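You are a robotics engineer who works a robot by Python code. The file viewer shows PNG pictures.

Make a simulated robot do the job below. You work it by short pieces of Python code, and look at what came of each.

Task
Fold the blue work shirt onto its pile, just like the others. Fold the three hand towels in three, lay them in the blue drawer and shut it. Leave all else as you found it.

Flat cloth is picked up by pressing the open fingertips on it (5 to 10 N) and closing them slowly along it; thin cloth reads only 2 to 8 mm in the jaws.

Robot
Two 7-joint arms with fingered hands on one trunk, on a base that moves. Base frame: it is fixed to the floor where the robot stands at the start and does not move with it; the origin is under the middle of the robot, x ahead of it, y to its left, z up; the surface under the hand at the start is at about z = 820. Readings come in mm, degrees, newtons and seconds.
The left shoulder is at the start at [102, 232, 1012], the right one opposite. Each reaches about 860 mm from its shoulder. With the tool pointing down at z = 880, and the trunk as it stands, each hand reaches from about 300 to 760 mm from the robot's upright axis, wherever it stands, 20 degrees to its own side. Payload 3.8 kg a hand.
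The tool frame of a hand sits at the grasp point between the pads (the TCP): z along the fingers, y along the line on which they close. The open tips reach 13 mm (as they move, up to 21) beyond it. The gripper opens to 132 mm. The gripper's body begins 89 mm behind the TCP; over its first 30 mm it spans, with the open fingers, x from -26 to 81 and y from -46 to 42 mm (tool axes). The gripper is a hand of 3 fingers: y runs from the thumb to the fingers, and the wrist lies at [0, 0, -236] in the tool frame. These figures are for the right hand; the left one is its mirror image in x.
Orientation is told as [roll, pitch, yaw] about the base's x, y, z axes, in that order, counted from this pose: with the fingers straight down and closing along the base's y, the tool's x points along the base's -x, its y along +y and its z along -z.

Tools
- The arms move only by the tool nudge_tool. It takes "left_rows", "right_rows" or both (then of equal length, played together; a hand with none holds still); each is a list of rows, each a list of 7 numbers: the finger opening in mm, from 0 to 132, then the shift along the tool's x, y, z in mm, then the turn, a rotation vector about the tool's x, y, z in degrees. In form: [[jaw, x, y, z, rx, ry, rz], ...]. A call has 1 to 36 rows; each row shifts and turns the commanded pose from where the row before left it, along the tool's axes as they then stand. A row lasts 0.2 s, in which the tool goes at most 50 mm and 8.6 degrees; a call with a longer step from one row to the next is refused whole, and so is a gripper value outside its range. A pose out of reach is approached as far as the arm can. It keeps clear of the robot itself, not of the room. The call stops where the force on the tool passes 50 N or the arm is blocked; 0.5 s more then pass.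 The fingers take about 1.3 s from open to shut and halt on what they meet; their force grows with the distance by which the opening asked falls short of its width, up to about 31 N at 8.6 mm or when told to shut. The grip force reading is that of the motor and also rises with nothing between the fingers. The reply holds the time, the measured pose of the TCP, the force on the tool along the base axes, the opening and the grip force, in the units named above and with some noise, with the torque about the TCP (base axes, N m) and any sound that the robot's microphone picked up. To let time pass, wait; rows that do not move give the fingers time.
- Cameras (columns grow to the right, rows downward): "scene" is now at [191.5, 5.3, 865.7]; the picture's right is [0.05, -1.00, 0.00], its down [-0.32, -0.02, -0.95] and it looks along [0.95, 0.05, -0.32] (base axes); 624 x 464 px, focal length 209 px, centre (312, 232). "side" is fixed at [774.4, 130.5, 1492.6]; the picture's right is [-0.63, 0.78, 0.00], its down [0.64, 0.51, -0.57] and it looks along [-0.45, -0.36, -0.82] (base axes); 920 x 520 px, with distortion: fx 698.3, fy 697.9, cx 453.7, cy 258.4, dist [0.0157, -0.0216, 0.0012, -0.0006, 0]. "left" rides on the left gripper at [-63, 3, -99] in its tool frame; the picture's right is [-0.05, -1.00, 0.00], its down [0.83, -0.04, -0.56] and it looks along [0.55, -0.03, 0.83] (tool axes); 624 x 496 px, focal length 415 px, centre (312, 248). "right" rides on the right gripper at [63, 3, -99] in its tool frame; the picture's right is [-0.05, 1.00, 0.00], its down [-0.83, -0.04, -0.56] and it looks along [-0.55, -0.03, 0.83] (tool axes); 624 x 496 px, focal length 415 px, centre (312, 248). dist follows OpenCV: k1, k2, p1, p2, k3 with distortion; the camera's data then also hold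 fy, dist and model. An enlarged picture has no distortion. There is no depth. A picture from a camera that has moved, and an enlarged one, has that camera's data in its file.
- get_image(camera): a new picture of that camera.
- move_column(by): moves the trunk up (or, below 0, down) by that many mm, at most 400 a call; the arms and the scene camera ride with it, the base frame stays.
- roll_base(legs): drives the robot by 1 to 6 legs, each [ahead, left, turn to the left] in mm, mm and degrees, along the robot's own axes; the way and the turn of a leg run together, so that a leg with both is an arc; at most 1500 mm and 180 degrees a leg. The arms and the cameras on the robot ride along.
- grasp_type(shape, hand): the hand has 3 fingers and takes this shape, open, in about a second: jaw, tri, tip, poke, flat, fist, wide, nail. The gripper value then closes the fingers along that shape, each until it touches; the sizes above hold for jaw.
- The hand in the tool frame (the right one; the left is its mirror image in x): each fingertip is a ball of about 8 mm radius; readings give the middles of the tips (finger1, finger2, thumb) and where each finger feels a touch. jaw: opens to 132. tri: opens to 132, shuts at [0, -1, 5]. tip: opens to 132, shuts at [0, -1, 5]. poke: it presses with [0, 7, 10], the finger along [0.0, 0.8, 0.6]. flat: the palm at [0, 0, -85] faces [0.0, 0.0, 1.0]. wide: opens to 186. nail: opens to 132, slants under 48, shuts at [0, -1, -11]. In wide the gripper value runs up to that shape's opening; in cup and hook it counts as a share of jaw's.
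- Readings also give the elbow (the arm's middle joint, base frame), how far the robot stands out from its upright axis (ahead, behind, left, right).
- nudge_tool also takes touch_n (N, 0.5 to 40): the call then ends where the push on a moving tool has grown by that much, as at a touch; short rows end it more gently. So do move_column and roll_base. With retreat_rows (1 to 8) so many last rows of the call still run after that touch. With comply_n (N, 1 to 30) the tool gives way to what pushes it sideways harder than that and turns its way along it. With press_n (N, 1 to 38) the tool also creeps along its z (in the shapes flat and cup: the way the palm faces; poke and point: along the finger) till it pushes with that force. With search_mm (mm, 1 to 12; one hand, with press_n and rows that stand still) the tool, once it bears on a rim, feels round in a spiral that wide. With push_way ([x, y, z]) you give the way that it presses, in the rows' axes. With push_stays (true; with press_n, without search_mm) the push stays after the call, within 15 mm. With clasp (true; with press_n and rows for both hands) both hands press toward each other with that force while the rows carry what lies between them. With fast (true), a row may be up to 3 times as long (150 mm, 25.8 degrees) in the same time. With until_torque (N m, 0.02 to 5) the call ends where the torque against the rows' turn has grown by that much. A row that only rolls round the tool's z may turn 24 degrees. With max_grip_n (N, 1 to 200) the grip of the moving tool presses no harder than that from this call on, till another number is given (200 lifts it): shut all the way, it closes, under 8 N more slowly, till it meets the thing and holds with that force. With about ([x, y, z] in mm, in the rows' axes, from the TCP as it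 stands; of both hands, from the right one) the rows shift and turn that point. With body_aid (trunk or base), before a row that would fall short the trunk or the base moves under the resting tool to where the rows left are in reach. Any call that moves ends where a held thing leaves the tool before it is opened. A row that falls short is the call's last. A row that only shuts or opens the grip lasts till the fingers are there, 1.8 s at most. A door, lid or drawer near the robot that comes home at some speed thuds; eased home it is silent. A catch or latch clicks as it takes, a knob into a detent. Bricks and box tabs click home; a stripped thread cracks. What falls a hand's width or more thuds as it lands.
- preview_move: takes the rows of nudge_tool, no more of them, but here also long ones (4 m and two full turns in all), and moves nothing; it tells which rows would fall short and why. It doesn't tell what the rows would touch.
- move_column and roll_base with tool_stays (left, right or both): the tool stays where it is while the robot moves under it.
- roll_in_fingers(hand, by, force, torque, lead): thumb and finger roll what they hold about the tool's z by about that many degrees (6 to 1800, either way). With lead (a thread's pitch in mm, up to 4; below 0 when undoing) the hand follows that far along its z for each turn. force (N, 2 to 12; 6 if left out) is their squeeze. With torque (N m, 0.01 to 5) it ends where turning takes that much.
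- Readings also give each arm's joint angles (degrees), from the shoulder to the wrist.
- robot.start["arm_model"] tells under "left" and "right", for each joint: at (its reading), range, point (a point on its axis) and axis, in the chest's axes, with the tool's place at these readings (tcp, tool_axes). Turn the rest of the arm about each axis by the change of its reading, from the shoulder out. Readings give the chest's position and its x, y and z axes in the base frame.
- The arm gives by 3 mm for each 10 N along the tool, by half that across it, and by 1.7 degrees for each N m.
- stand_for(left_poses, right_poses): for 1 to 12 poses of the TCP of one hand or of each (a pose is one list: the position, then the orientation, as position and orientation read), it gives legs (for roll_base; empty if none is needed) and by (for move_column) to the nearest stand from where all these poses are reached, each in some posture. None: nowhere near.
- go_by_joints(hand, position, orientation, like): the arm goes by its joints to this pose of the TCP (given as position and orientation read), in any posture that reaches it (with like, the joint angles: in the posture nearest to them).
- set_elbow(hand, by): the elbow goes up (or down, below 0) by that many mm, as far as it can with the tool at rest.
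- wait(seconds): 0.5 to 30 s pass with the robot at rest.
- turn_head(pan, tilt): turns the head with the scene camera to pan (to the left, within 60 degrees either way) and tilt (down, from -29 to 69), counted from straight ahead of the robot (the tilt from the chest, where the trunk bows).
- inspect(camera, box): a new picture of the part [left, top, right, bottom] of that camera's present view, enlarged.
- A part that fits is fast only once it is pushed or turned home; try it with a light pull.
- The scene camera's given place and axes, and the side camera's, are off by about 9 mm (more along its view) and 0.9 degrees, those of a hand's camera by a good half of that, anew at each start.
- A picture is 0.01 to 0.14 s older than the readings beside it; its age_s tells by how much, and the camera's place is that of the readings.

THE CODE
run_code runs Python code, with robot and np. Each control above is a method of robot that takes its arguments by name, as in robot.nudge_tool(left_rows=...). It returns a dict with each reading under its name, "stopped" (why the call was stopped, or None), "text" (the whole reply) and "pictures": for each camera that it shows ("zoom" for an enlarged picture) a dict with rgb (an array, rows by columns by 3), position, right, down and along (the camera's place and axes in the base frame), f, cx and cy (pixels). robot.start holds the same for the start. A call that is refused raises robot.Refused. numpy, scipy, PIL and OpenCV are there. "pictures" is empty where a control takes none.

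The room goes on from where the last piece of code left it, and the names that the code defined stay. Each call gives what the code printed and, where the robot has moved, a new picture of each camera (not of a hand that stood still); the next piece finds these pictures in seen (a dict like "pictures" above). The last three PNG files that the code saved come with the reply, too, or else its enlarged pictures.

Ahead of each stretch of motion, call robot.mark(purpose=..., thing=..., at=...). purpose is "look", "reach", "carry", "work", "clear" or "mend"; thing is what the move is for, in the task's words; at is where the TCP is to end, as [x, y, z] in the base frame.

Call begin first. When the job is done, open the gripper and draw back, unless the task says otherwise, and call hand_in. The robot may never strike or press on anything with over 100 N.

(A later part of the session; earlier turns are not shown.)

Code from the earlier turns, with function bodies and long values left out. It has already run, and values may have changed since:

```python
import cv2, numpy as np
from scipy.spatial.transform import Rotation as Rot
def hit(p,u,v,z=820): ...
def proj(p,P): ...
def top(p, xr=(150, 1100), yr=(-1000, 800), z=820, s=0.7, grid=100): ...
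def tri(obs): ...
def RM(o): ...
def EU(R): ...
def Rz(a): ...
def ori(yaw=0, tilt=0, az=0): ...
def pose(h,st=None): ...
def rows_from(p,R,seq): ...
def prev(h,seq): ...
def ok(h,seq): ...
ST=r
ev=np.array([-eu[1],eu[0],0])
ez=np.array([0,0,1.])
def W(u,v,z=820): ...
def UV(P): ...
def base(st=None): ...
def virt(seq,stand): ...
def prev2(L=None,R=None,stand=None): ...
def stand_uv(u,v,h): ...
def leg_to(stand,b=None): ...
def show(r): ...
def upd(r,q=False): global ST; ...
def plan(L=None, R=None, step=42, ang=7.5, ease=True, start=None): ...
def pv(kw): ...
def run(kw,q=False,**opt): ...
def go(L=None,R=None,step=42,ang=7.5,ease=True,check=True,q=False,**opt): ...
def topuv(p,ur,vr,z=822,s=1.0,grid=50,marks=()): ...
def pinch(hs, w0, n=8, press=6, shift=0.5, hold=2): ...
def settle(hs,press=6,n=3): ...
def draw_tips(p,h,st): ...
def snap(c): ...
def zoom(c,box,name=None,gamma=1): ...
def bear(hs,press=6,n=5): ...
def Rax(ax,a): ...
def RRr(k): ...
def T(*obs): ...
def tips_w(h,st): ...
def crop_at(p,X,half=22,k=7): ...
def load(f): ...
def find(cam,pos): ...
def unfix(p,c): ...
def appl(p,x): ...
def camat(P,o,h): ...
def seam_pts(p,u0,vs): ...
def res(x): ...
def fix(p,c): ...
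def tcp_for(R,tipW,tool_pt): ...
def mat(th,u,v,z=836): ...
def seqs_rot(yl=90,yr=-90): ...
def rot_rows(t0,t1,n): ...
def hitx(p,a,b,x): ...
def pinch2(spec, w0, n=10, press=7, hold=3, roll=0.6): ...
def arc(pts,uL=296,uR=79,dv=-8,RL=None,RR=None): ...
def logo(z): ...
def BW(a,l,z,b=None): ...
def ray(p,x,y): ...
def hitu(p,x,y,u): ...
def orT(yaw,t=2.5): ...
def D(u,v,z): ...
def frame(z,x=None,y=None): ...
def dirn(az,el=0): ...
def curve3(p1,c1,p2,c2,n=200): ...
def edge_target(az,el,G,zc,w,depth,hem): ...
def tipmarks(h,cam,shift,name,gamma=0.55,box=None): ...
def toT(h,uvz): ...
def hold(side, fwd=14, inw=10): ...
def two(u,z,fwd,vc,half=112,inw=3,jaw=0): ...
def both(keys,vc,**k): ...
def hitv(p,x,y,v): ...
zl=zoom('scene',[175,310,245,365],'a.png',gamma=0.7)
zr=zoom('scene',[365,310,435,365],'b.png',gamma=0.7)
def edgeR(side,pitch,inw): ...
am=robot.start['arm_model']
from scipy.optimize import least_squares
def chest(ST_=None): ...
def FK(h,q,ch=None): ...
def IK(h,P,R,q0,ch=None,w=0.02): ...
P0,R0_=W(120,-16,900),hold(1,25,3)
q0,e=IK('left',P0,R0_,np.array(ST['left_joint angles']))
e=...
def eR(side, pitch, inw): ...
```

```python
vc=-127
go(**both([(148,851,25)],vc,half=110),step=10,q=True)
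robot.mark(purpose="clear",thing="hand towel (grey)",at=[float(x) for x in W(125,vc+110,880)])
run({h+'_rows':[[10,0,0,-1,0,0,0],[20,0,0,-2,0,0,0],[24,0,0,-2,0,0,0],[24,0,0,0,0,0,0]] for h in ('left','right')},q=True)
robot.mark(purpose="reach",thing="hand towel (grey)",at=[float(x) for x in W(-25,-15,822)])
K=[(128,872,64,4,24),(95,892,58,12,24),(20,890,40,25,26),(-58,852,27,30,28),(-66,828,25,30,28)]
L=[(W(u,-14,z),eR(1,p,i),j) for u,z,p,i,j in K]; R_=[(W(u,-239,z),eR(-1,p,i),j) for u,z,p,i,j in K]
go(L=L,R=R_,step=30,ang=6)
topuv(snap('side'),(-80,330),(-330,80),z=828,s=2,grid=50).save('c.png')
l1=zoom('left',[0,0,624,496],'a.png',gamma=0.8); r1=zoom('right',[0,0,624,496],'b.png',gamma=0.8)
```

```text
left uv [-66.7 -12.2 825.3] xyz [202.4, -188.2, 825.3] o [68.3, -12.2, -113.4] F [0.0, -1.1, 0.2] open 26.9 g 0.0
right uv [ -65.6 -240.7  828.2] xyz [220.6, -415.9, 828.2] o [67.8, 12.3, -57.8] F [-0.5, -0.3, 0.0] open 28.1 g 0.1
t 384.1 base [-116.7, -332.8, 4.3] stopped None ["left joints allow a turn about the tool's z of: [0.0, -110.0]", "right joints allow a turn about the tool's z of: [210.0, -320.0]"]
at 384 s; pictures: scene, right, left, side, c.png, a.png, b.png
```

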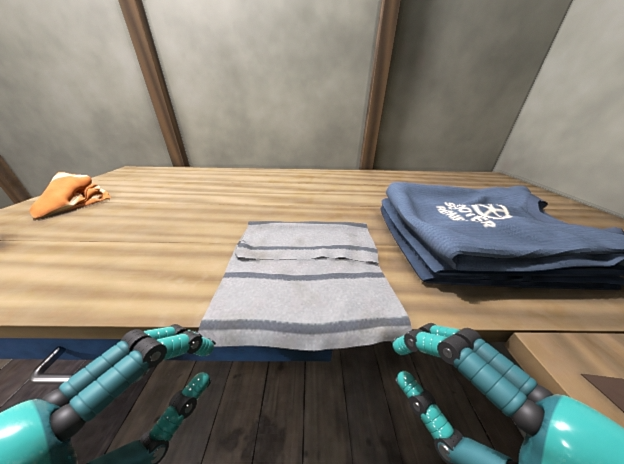

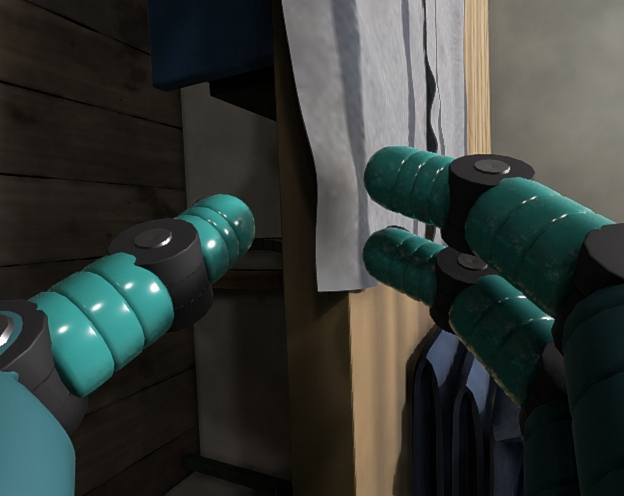

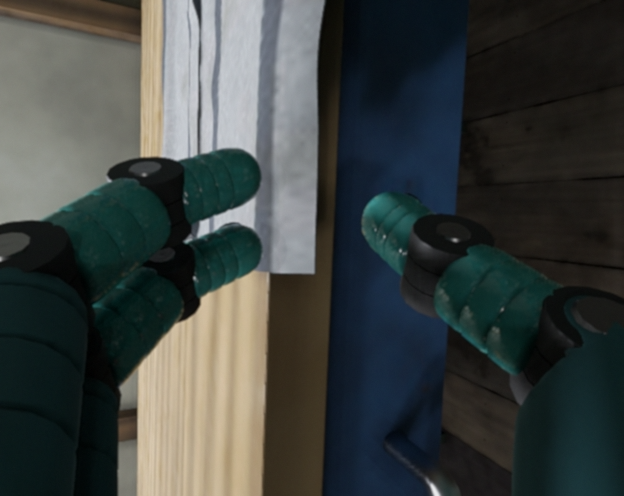

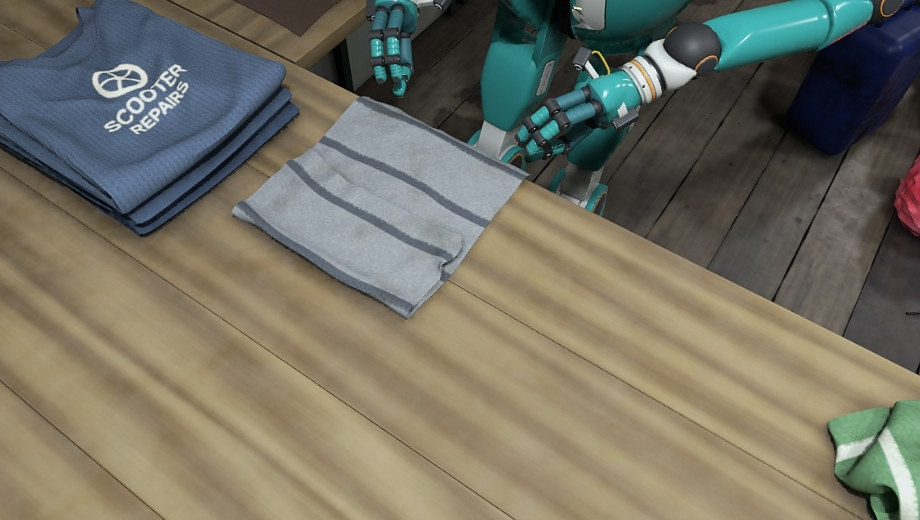

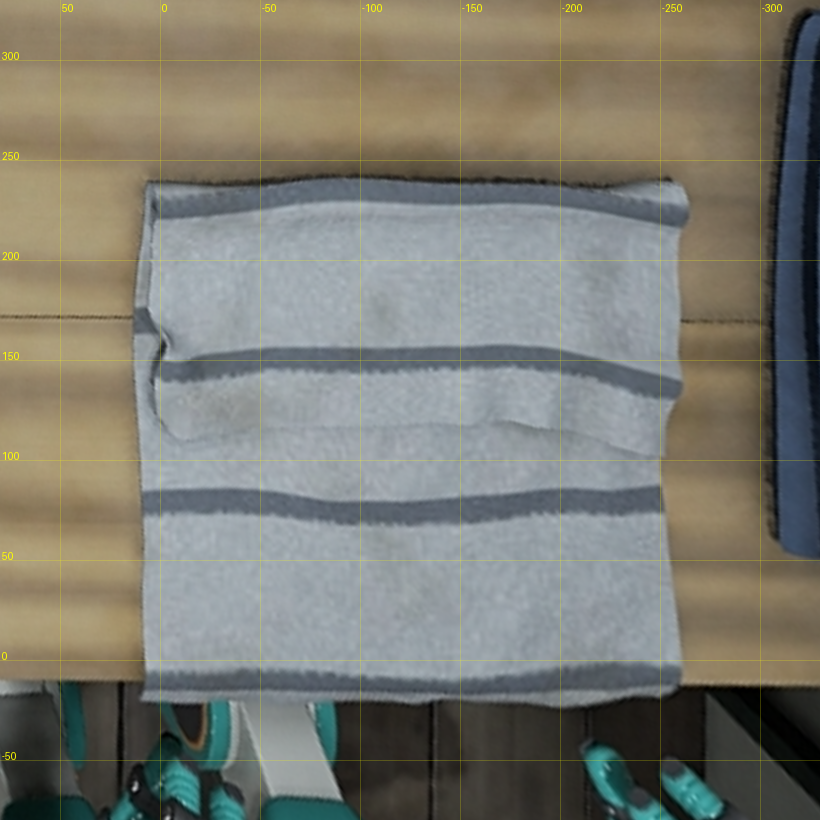

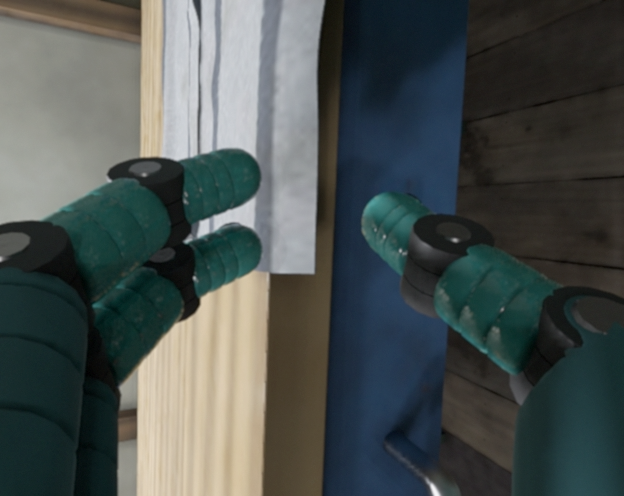

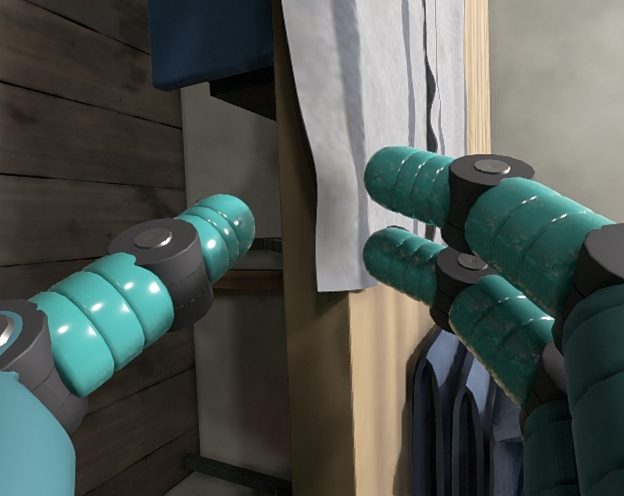

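```python
hs=zoom('scene',[175,310,245,365],'a.png',gamma=0.7); hr=zoom('scene',[365,310,435,365],'b.png',gamma=0.7); sd=zoom('side',[490,145,560,190],'c.png')
for p,pts in ((l1,[(270,278),(263,490)]),(r1,[(350,295),(355,490)])): print([UV(hit(p,x,y,820)) for x,y in pts])
print('L',hitv(l1,315,273,8),hitv(l1,315,273,6),'R',hitv(r1,317,291,-260),hitv(r1,317,291,-262))
print('edge under',hitu(l1,323,490,-13),hitu(r1,290,490,-13))
print('drawer',hitu(r1,153,88,0),hitu(r1,210,84,0))
```

```text
[array([-18.3,   8.7, 820. ]), array([-17.9,  95. , 820. ])]
[array([ -22.7, -264.9,  820. ]), array([ -25. , -335.8,  820. ])]
L [-12.6   8.  797.5] [-27.    6.  804.8] R [ -44.1 -260.   817.6] [ -33.1 -262.   812.1]
edge under [-13.  106.  789.6] [ -13.  -352.5  784.9]
drawer [   0.  -165.1  705.2] [   0.  -170.2  742.9]
at 384 s; pictures: a.png, b.png, c.png
```

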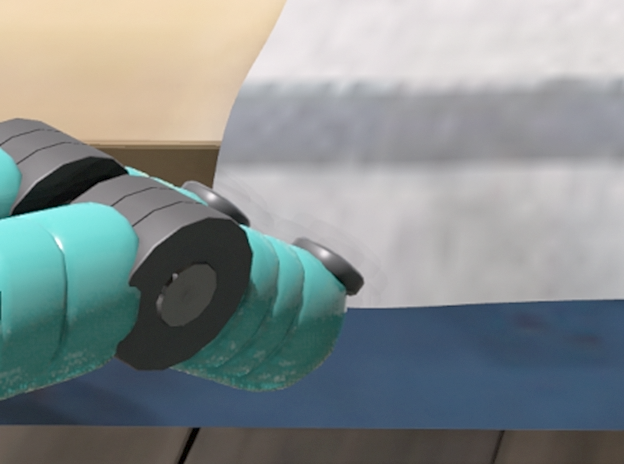

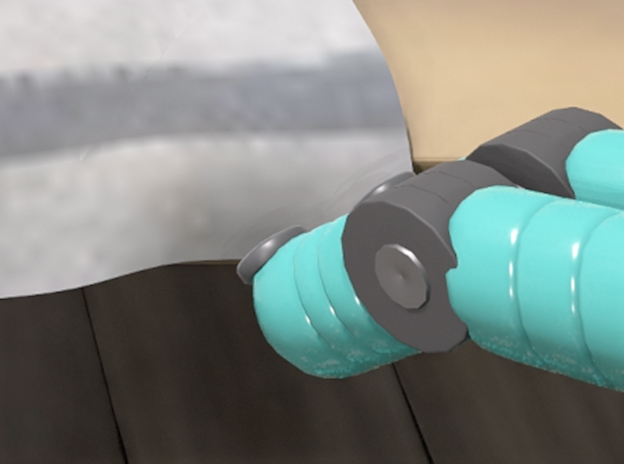

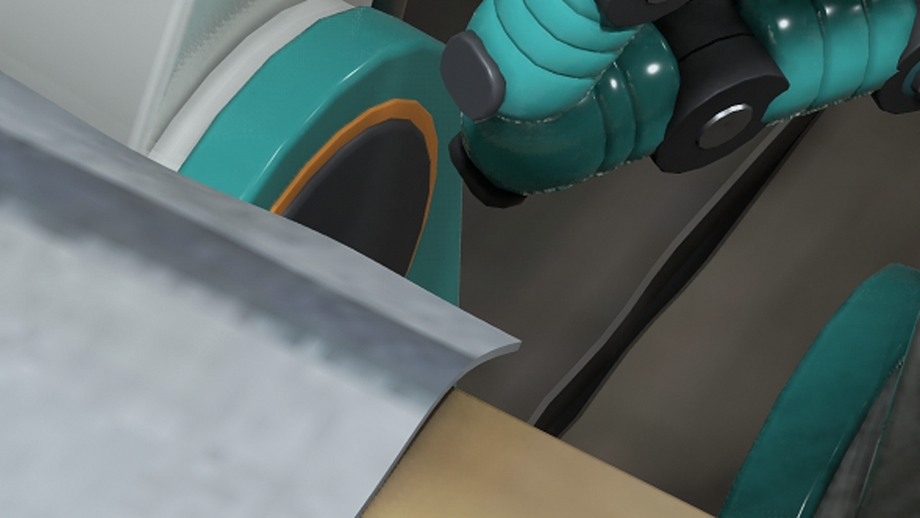

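```python
print('Lcorner',T((l1,315,273),(sd,520,345)),T((l1,315,273),(zl,202,317)))
print('Ledge',T((l1,270,275),(sd,455,388)),T((l1,270,275),(zl,223,150)))
print('Rcorner',T((r1,317,291),(zr,419,268)))
print('Redge',T((r1,350,293),(zr,413,165)))
s0=snap('side'); print([UV(hit(s0,x,y,820)) for x,y in ((306,71),(350,92),(560,197),(700,266),(900,366))])
```

```text
Lcorner (array([-35. ,   4.6, 808.9]), array([0.2, 0.2])) (array([-45.5,   5.5, 815.9]), array([2.6, 2.6]))
Ledge (array([-16.5,   6.8, 819.6]), array([1., 1.])) (array([-24.7,   9. , 824.1]), array([2.8, 2.8]))
Rcorner (array([ -39.1, -259.1,  814.1]), array([2.1, 2.1]))
Redge (array([ -27.3, -261.5,  820.9]), array([2.1, 2.1]))
[array([ -16.9, -363.7,  820. ]), array([ -17.9, -282.5,  820. ]), array([-14.9,  58.4, 820. ]), array([-14.6, 245.6, 820. ]), array([-12.6, 472.9, 820. ])]
at 384 s; pictures: none, as the robot has not moved
```

```python
def thumb_at(side,u,v,z,R,w): return (W(u,v,z)-R@np.array([0,-(w/2+9),4.]),R,w)
RL_,RR_=eR(1,25,30),eR(-1,25,30)
def scoop(eL,eRr,vL,vR,w=28):
    path=[(-30,793),(-12,794),(-11.5,812),(-10,830),(-3,837)]
    return [thumb_at(1,eL+a,vL,z,RL_,w) for a,z in path],[thumb_at(-1,eRr+a,vR,z,RR_,w) for a,z in path]
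L,R_=scoop(-16,-19,-17,-236)
go(L=L,R=R_,step=10)
print([np.round(UV(t)) for t in tips_w('left',ST)],[np.round(UV(t)) for t in tips_w('right',ST)])
l1=zoom('left',[120,60,520,380],'a.png',gamma=0.8); r1=zoom('right',[120,60,520,380],'b.png',gamma=0.8)
sd=zoom('side',[330,60,580,200],'c.png')
```

```text
left uv [-11.4 -17.3 861.8] xyz [257.9, -189.1, 861.8] o [68.1, -12.3, -113.5] F [-0.5, 1.1, -0.3] open 28.2 g 0.1
right uv [ -15.9 -236.4  860.2] xyz [269.9, -407.9, 860.2] o [68.1, 12.2, -58.3] F [-0.4, -0.3, -0.1] open 28.2 g 0.0
t 386.9 base [-116.7, -332.8, 4.3] stopped None ["left joints allow a turn about the tool's z of: [10.0, -90.0]", "right joints allow a turn about the tool's z of: [200.0, -320.0]"]
[array([ -4., -30., 881.]), array([  7.,  -9., 878.]), array([-18., -19., 839.])] [array([  -7., -224.,  881.]), array([   2., -244.,  876.]), array([ -22., -234.,  838.])]
at 387 s; pictures: scene, right, left, side, a.png, b.png, c.png
```

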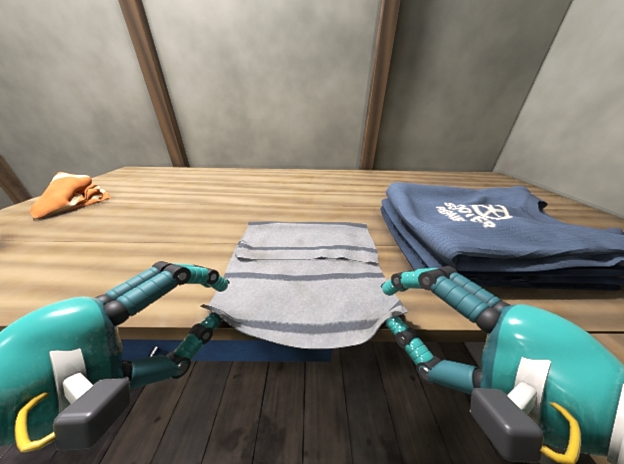

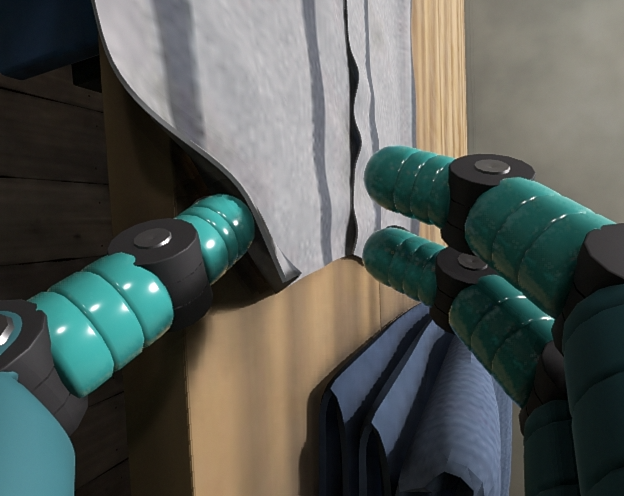

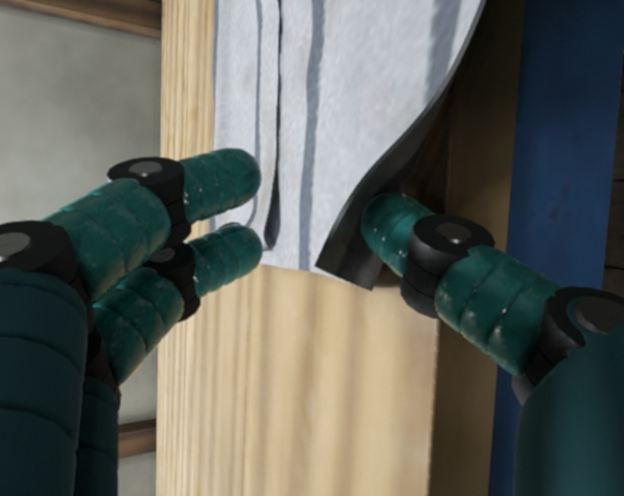

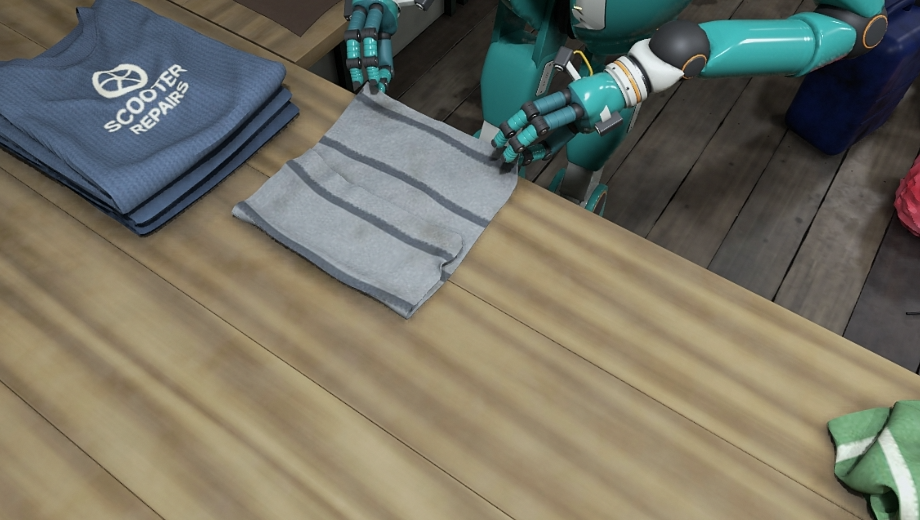

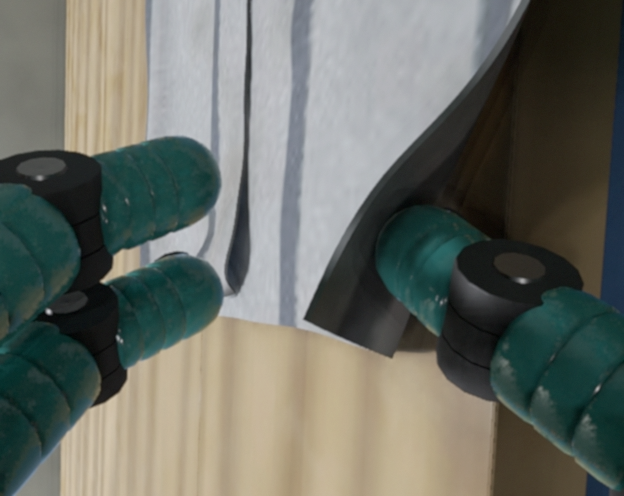

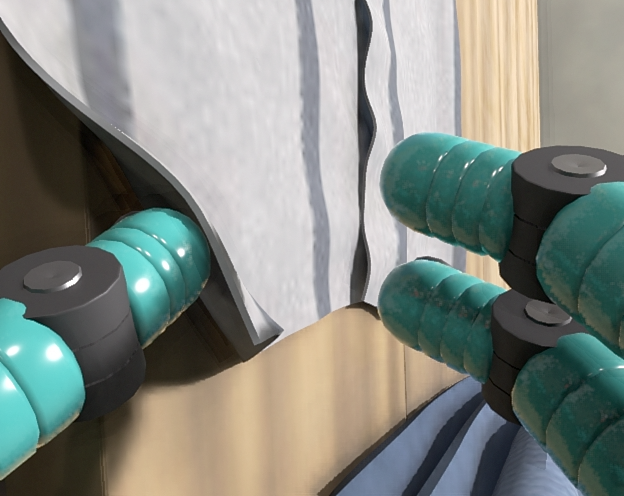

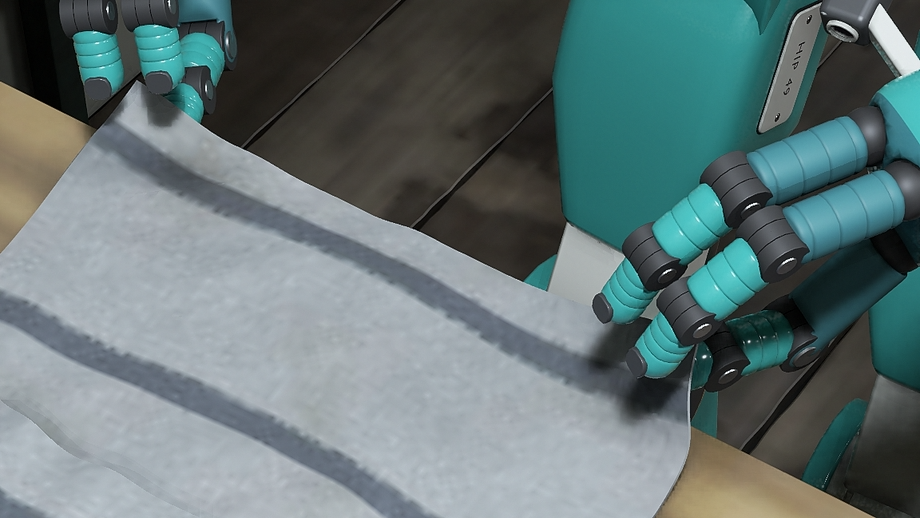

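```python
rows=[[21,0,-3,2,0,0,0],[13,0,-4,1,0,0,0],[5,0,-4,0,0,0,0],[0,0,-1,0,0,0,0],[0,0,0,0,0,0,0],[0,0,0,0,0,0,0]]
robot.mark(purpose="work",thing="hand towel (grey)",at=[float(x) for x in W(215,-17,860)])
r=run({'left_rows':rows,'right_rows':rows},max_grip_n=12); print(r['left_fingertips'],r['right_fingertips'])
l1=zoom('left',[170,100,470,340],'a.png',gamma=0.8); r1=zoom('right',[170,100,470,340],'b.png',gamma=0.8)
sd=zoom('side',[330,60,580,200],'c.png')
```

```text
left uv [-13.5 -17.  848.7] xyz [255.8, -189.0, 848.7] o [68.1, -12.2, -113.5] F [0.0, 0.3, -0.3] open 0.0 g 11.7
right uv [ -17.6 -236.7  849.1] xyz [268.2, -408.4, 849.1] o [68.2, 12.2, -58.3] F [-0.4, 0.4, 0.1] open 0.1 g 0.1
t 388.6 base [-116.7, -332.8, 4.3] stopped None ["left joints allow a turn about the tool's z of: [10.0, -90.0]", "right joints allow a turn about the tool's z of: [200.0, -320.0]"]
[[-11.5, 4.7, 7.0], [12.2, 4.9, 7.5], [-0.4, -7.0, 6.3]] [[12.0, 7.1, 5.9], [-12.3, 7.9, 6.0], [-0.2, -8.1, 6.1]]
at 389 s; pictures: scene, right, left, side, a.png, b.png, c.png
```

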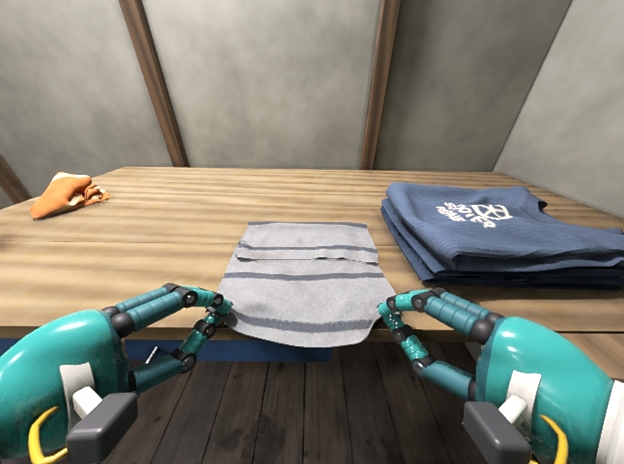

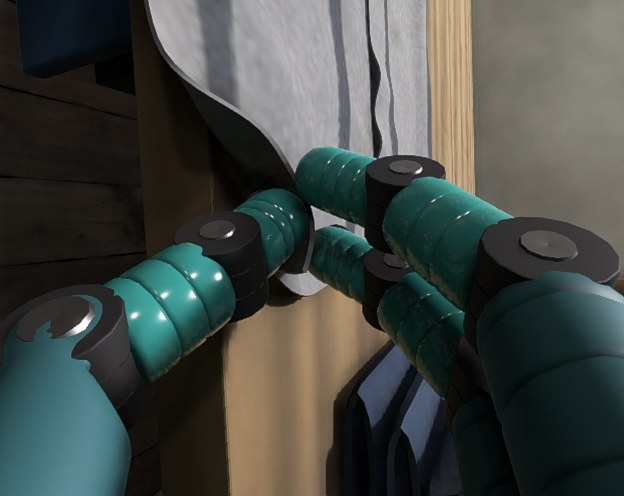

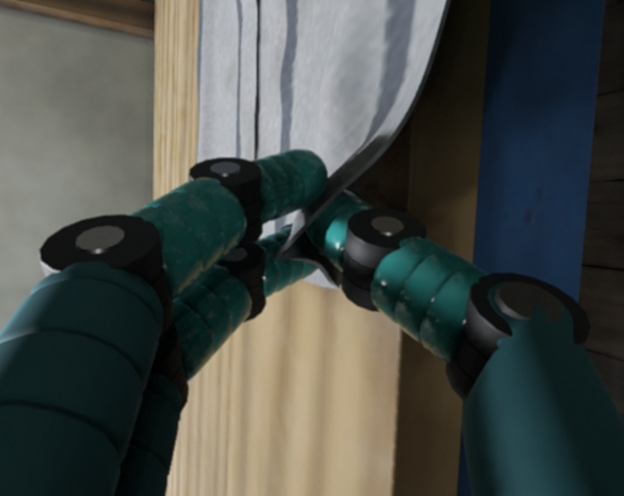

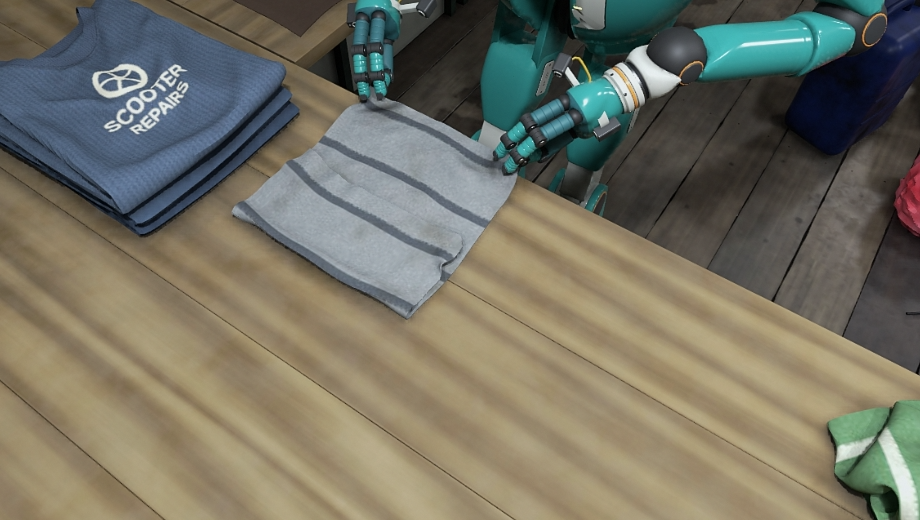

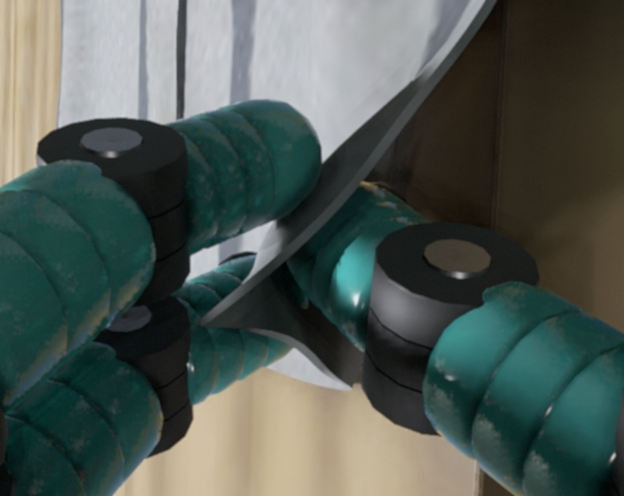

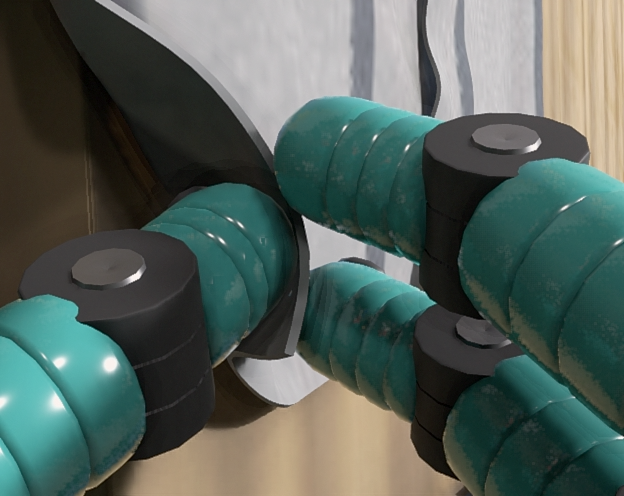

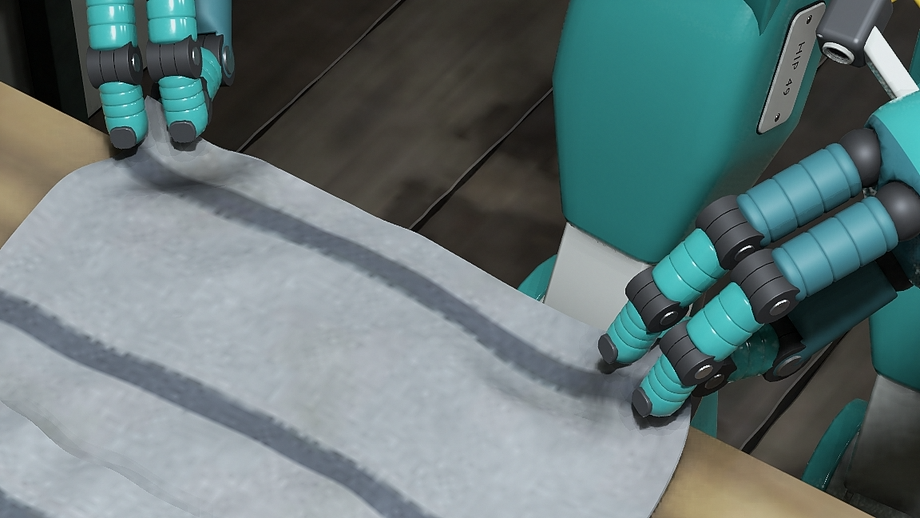

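```python
r=run({'right_rows':[[0,0,0,0,0,0,0]]*2},max_grip_n=12); print(r['right_fingertips'])
r1=zoom('right',[170,100,470,340],'b.png',gamma=0.8)
```

```text
left uv [-13.5 -17.  848.8] xyz [255.8, -189.0, 848.8] o [68.1, -12.2, -113.5] F [0.3, 0.9, -0.7] open 0.0 g 12.4
right uv [ -17.6 -236.7  849.1] xyz [268.2, -408.4, 849.1] o [68.2, 12.2, -58.3] F [0.6, 0.1, 0.8] open 0.1 g 12.3
t 392.7 base [-116.7, -332.8, 4.3] stopped None ["right joints allow a turn about the tool's z of: [200.0, -320.0]"]
[[11.6, 4.2, 6.2], [-12.2, 3.6, 5.1], [0.5, -5.9, 4.7]]
at 393 s; pictures: scene, side, b.png
```

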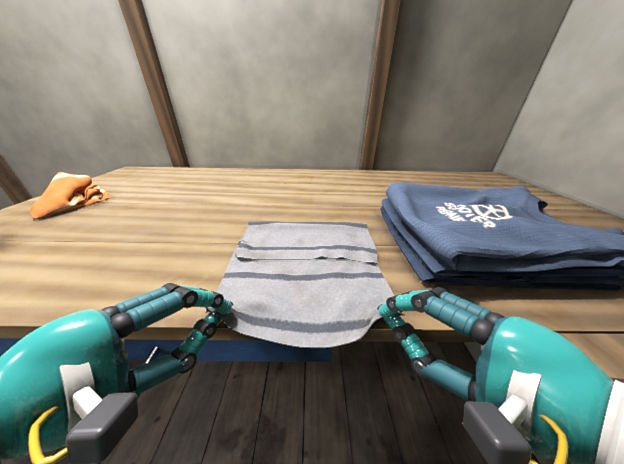

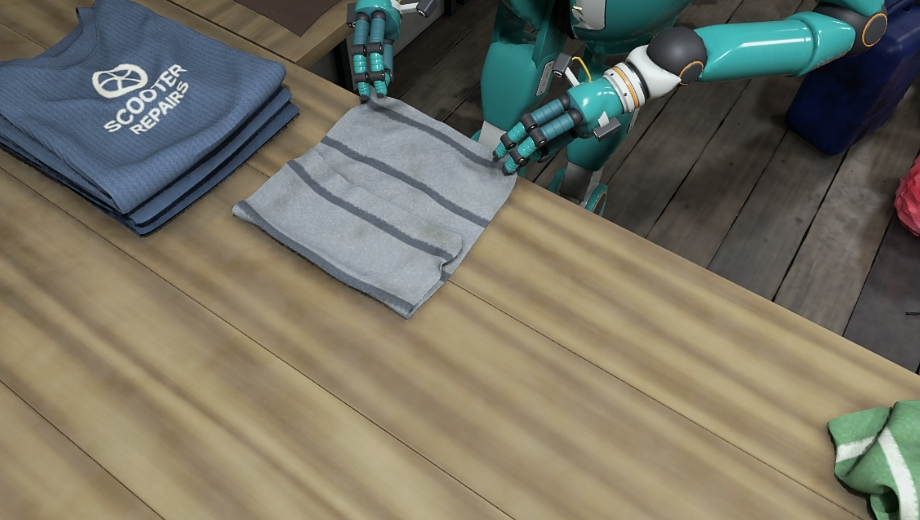

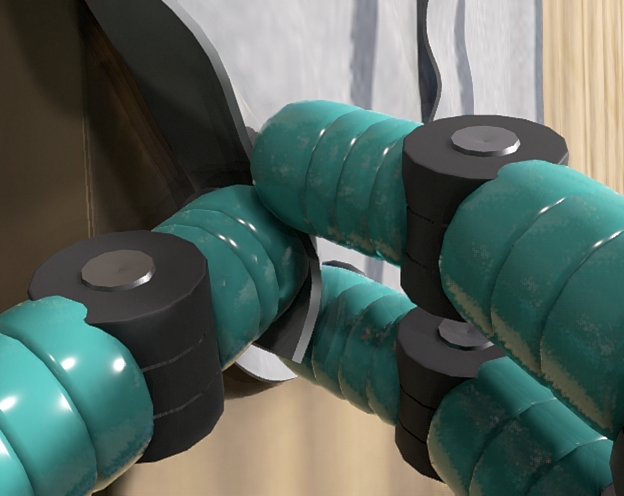

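```python
K=[(-5,876,32),(22,912,42),(62,937,53),(104,944,63),(150,932,73),(185,902,80),(203,874,84),(208,858,85)]
L=[(W(u+1,-16,z),eR(1,p,30),0) for u,z,p in K]; R_=[(W(u-1,-238,z),eR(-1,p,30),0) for u,z,p in K]
go(L=L,R=R_,step=20,ang=5)
h3=zoom('scene',[170,170,450,380],'a.png',gamma=0.7)
d3=zoom('side',[200,70,560,340],'b.png',gamma=0.9)
topuv(snap('side'),(-80,330),(-330,80),z=830,s=2,grid=50).save('c.png')
```

```text
left uv [209.4 -16.  857. ] xyz [478.0, -171.3, 857.0] o [5.7, -29.9, -88.8] F [0.1, 0.7, -0.2] open 0.0 g 11.6
right uv [ 206.9 -236.1  856.3] xyz [492.0, -390.9, 856.3] o [5.7, 29.7, -82.6] F [-0.7, 0.9, 0.5] open 0.1 g 12.0
t 399.0 base [-116.7, -332.8, 4.3] stopped None ["left joints allow a turn about the tool's z of: [10.0, -350.0]", "right joints allow a turn about the tool's z of: [10.0, -360.0]"]
at 399 s; pictures: scene, right, left, side, a.png, b.png, c.png
```

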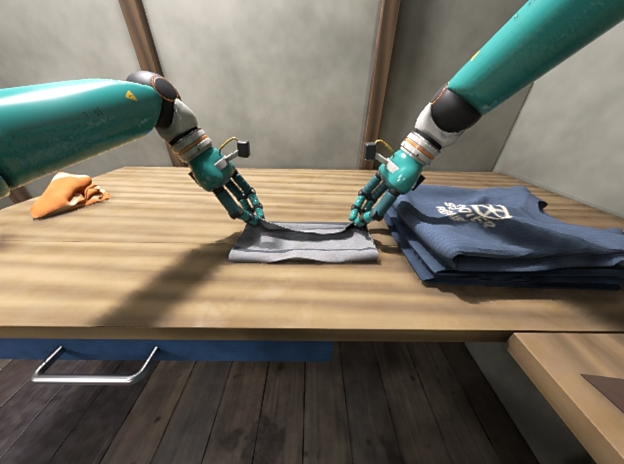

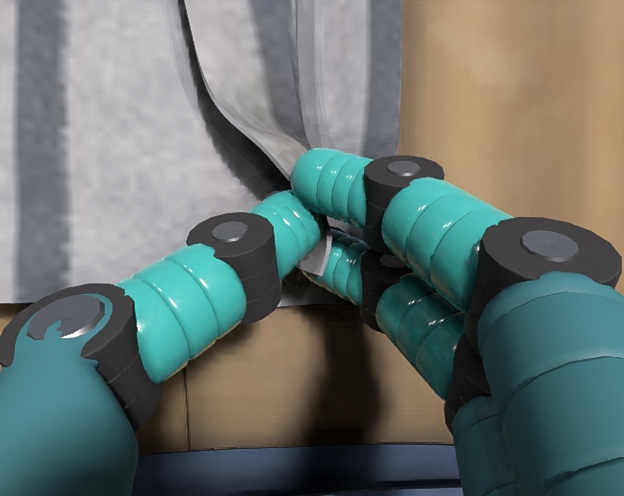

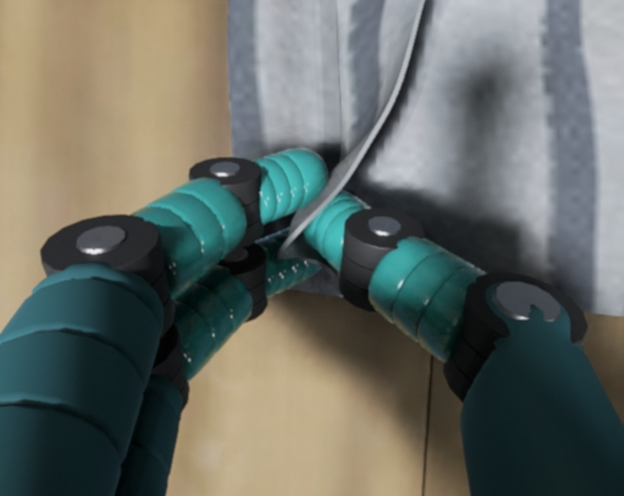

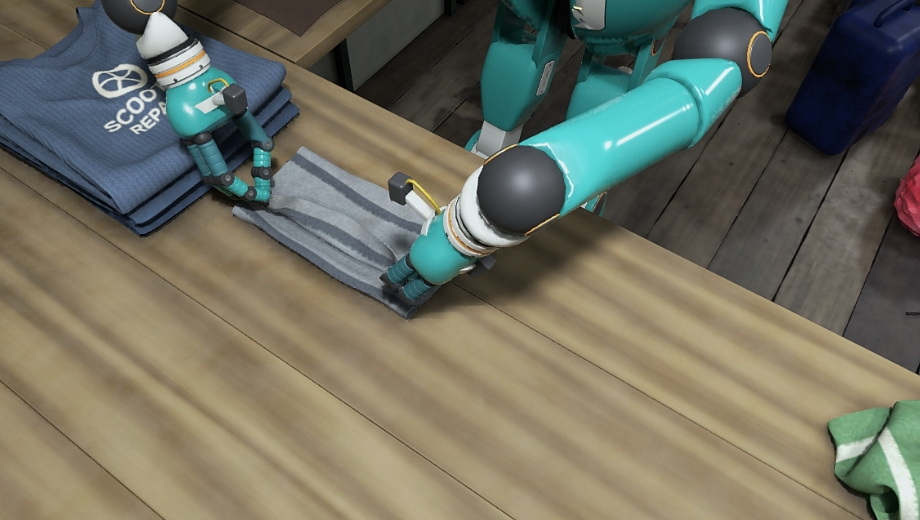

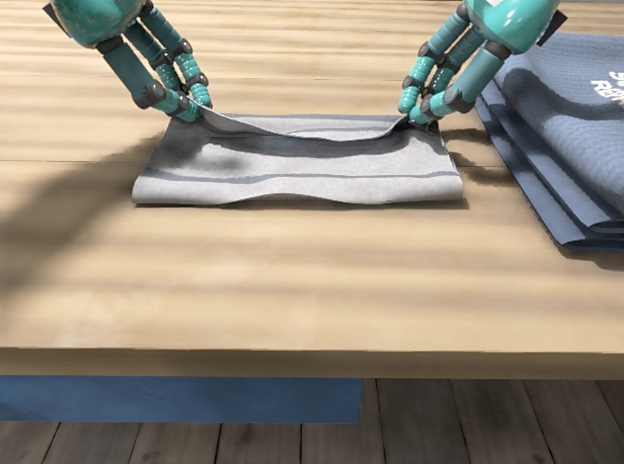

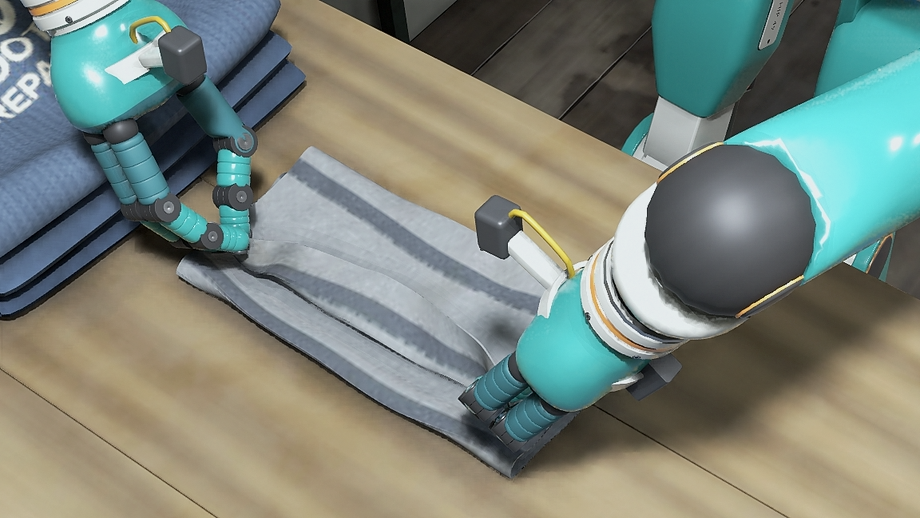

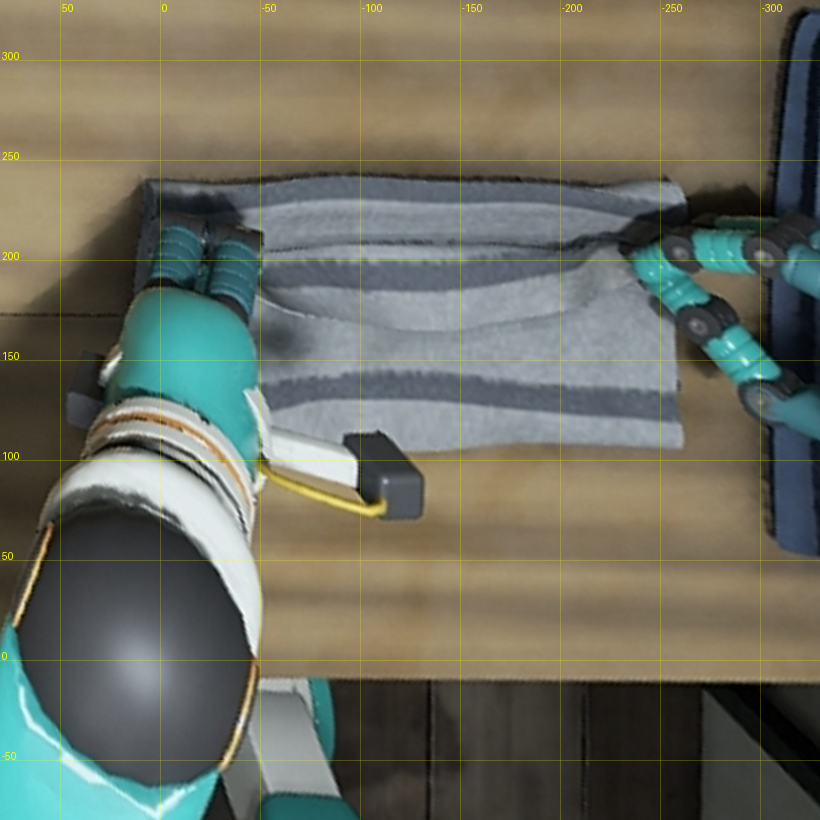

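```python
go(L=[(W(209,-10,859),eR(1,88,27),0)],R=[(W(207,-243,858),eR(-1,88,27),0)],step=6)
h3=zoom('scene',[200,180,420,330],'a.png',gamma=0.7)
d3=zoom('side',[200,110,500,340],'b.png',gamma=0.9)
```

```text
left uv [208.8 -10.  858.9] xyz [477.0, -165.3, 858.9] o [2.0, -26.8, -86.5] F [-0.8, -0.4, 0.6] open 0.0 g 11.7
right uv [ 207.3 -242.7  859.7] xyz [492.9, -397.5, 859.7] o [2.2, 26.9, -84.8] F [-0.4, 0.6, -0.3] open 0.1 g 12.0
t 399.8 base [-116.7, -332.8, 4.3] stopped None ["left joints allow a turn about the tool's z of: [10.0, -350.0]", "right joints allow a turn about the tool's z of: [0.0, -360.0]"]
at 400 s; pictures: scene, right, left, side, a.png, b.png
```

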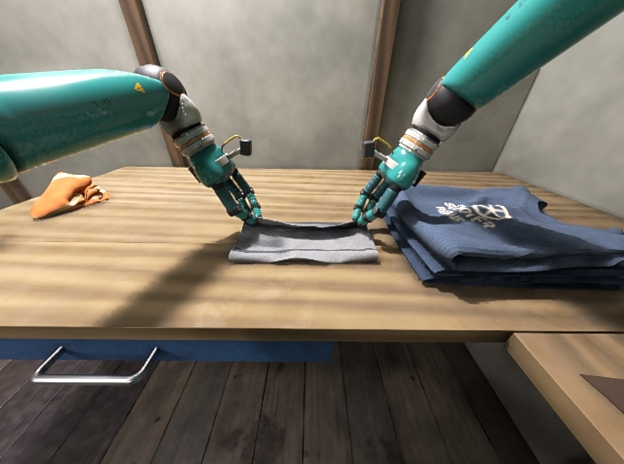

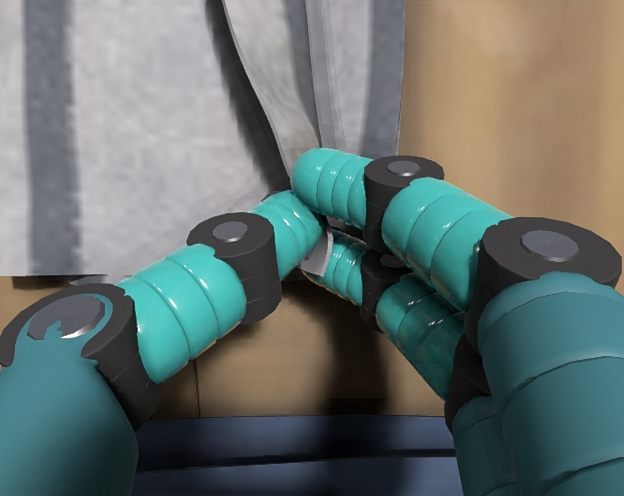

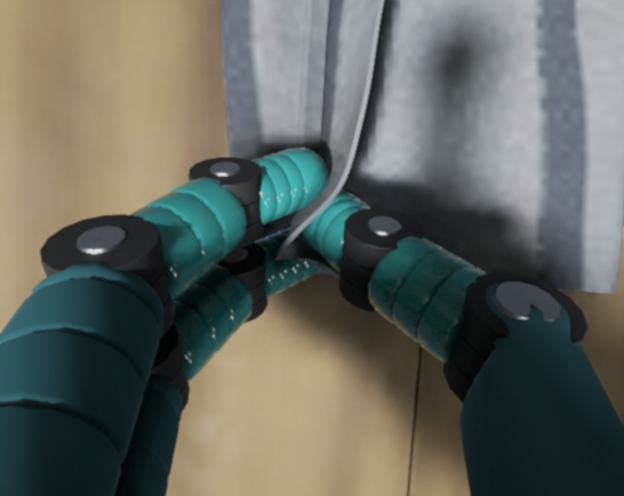

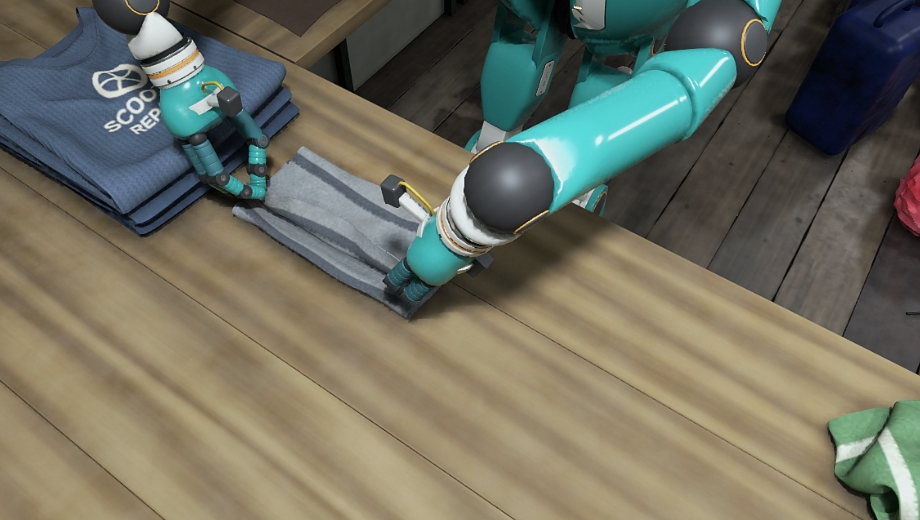

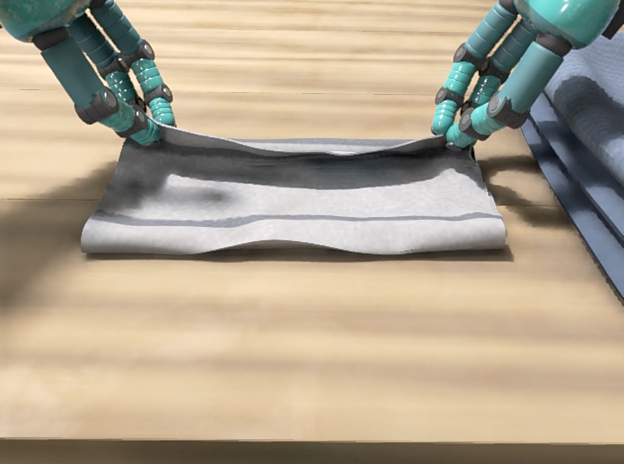

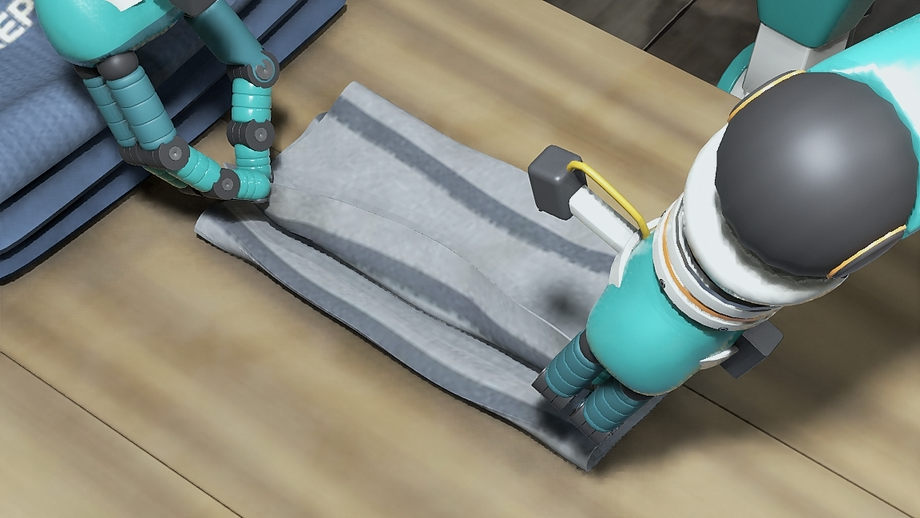

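```python
go(L=[(W(209,-7.5,860),eR(1,90,26),0)],R=[(W(207,-245.5,860),eR(-1,90,26),0)],step=6)
d2=zoom('side',[200,110,500,340],'a.png',gamma=0.9)
robot.mark(purpose="clear",thing="hand towel (grey)",at=[float(x) for x in W(245,-8,862)])
run({h+'_rows':[[12,0,3,0,0,0,0],[24,0,6,0,0,0,0],[30,0,6,0,0,0,0],[30,0,4,0,0,0,0]] for h in ('left','right')})
h3=zoom('scene',[200,180,420,330],'b.png',gamma=0.7)
d3=zoom('side',[200,110,500,340],'c.png',gamma=0.9)
```

```text
left uv [208.   -7.3 859.8] xyz [476.0, -162.7, 859.8] o [0.2, -26.0, -85.6] F [0.6, -0.5, -0.7] open 0.0 g 12.1
right uv [ 207.4 -246.   859.1] xyz [493.3, -400.8, 859.1] o [0.2, 26.0, -85.7] F [-0.2, -0.5, -0.2] open 0.1 g 11.5
t 400.6 base [-116.7, -332.8, 4.3] stopped None ["left joints allow a turn about the tool's z of: [10.0, -350.0]", "right joints allow a turn about the tool's z of: [0.0, -360.0]"]
left uv [228.2  -8.8 860.3] xyz [496.2, -162.7, 860.3] o [0.2, -26.0, -85.7] F [0.7, -0.7, 0.6] open 29.3 g 0.1
right uv [ 226.4 -246.2  858.3] xyz [512.2, -399.5, 858.3] o [0.2, 26.0, -85.7] F [-0.2, -0.1, 0.6] open 30.9 g 0.1
t 401.9 base [-116.7, -332.8, 4.3] stopped None ["left joints allow a turn about the tool's z of: [0.0, -350.0]", "right joints allow a turn about the tool's z of: [0.0, -360.0]"]
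at 402 s; pictures: scene, right, left, side, a.png, b.png, c.png
```

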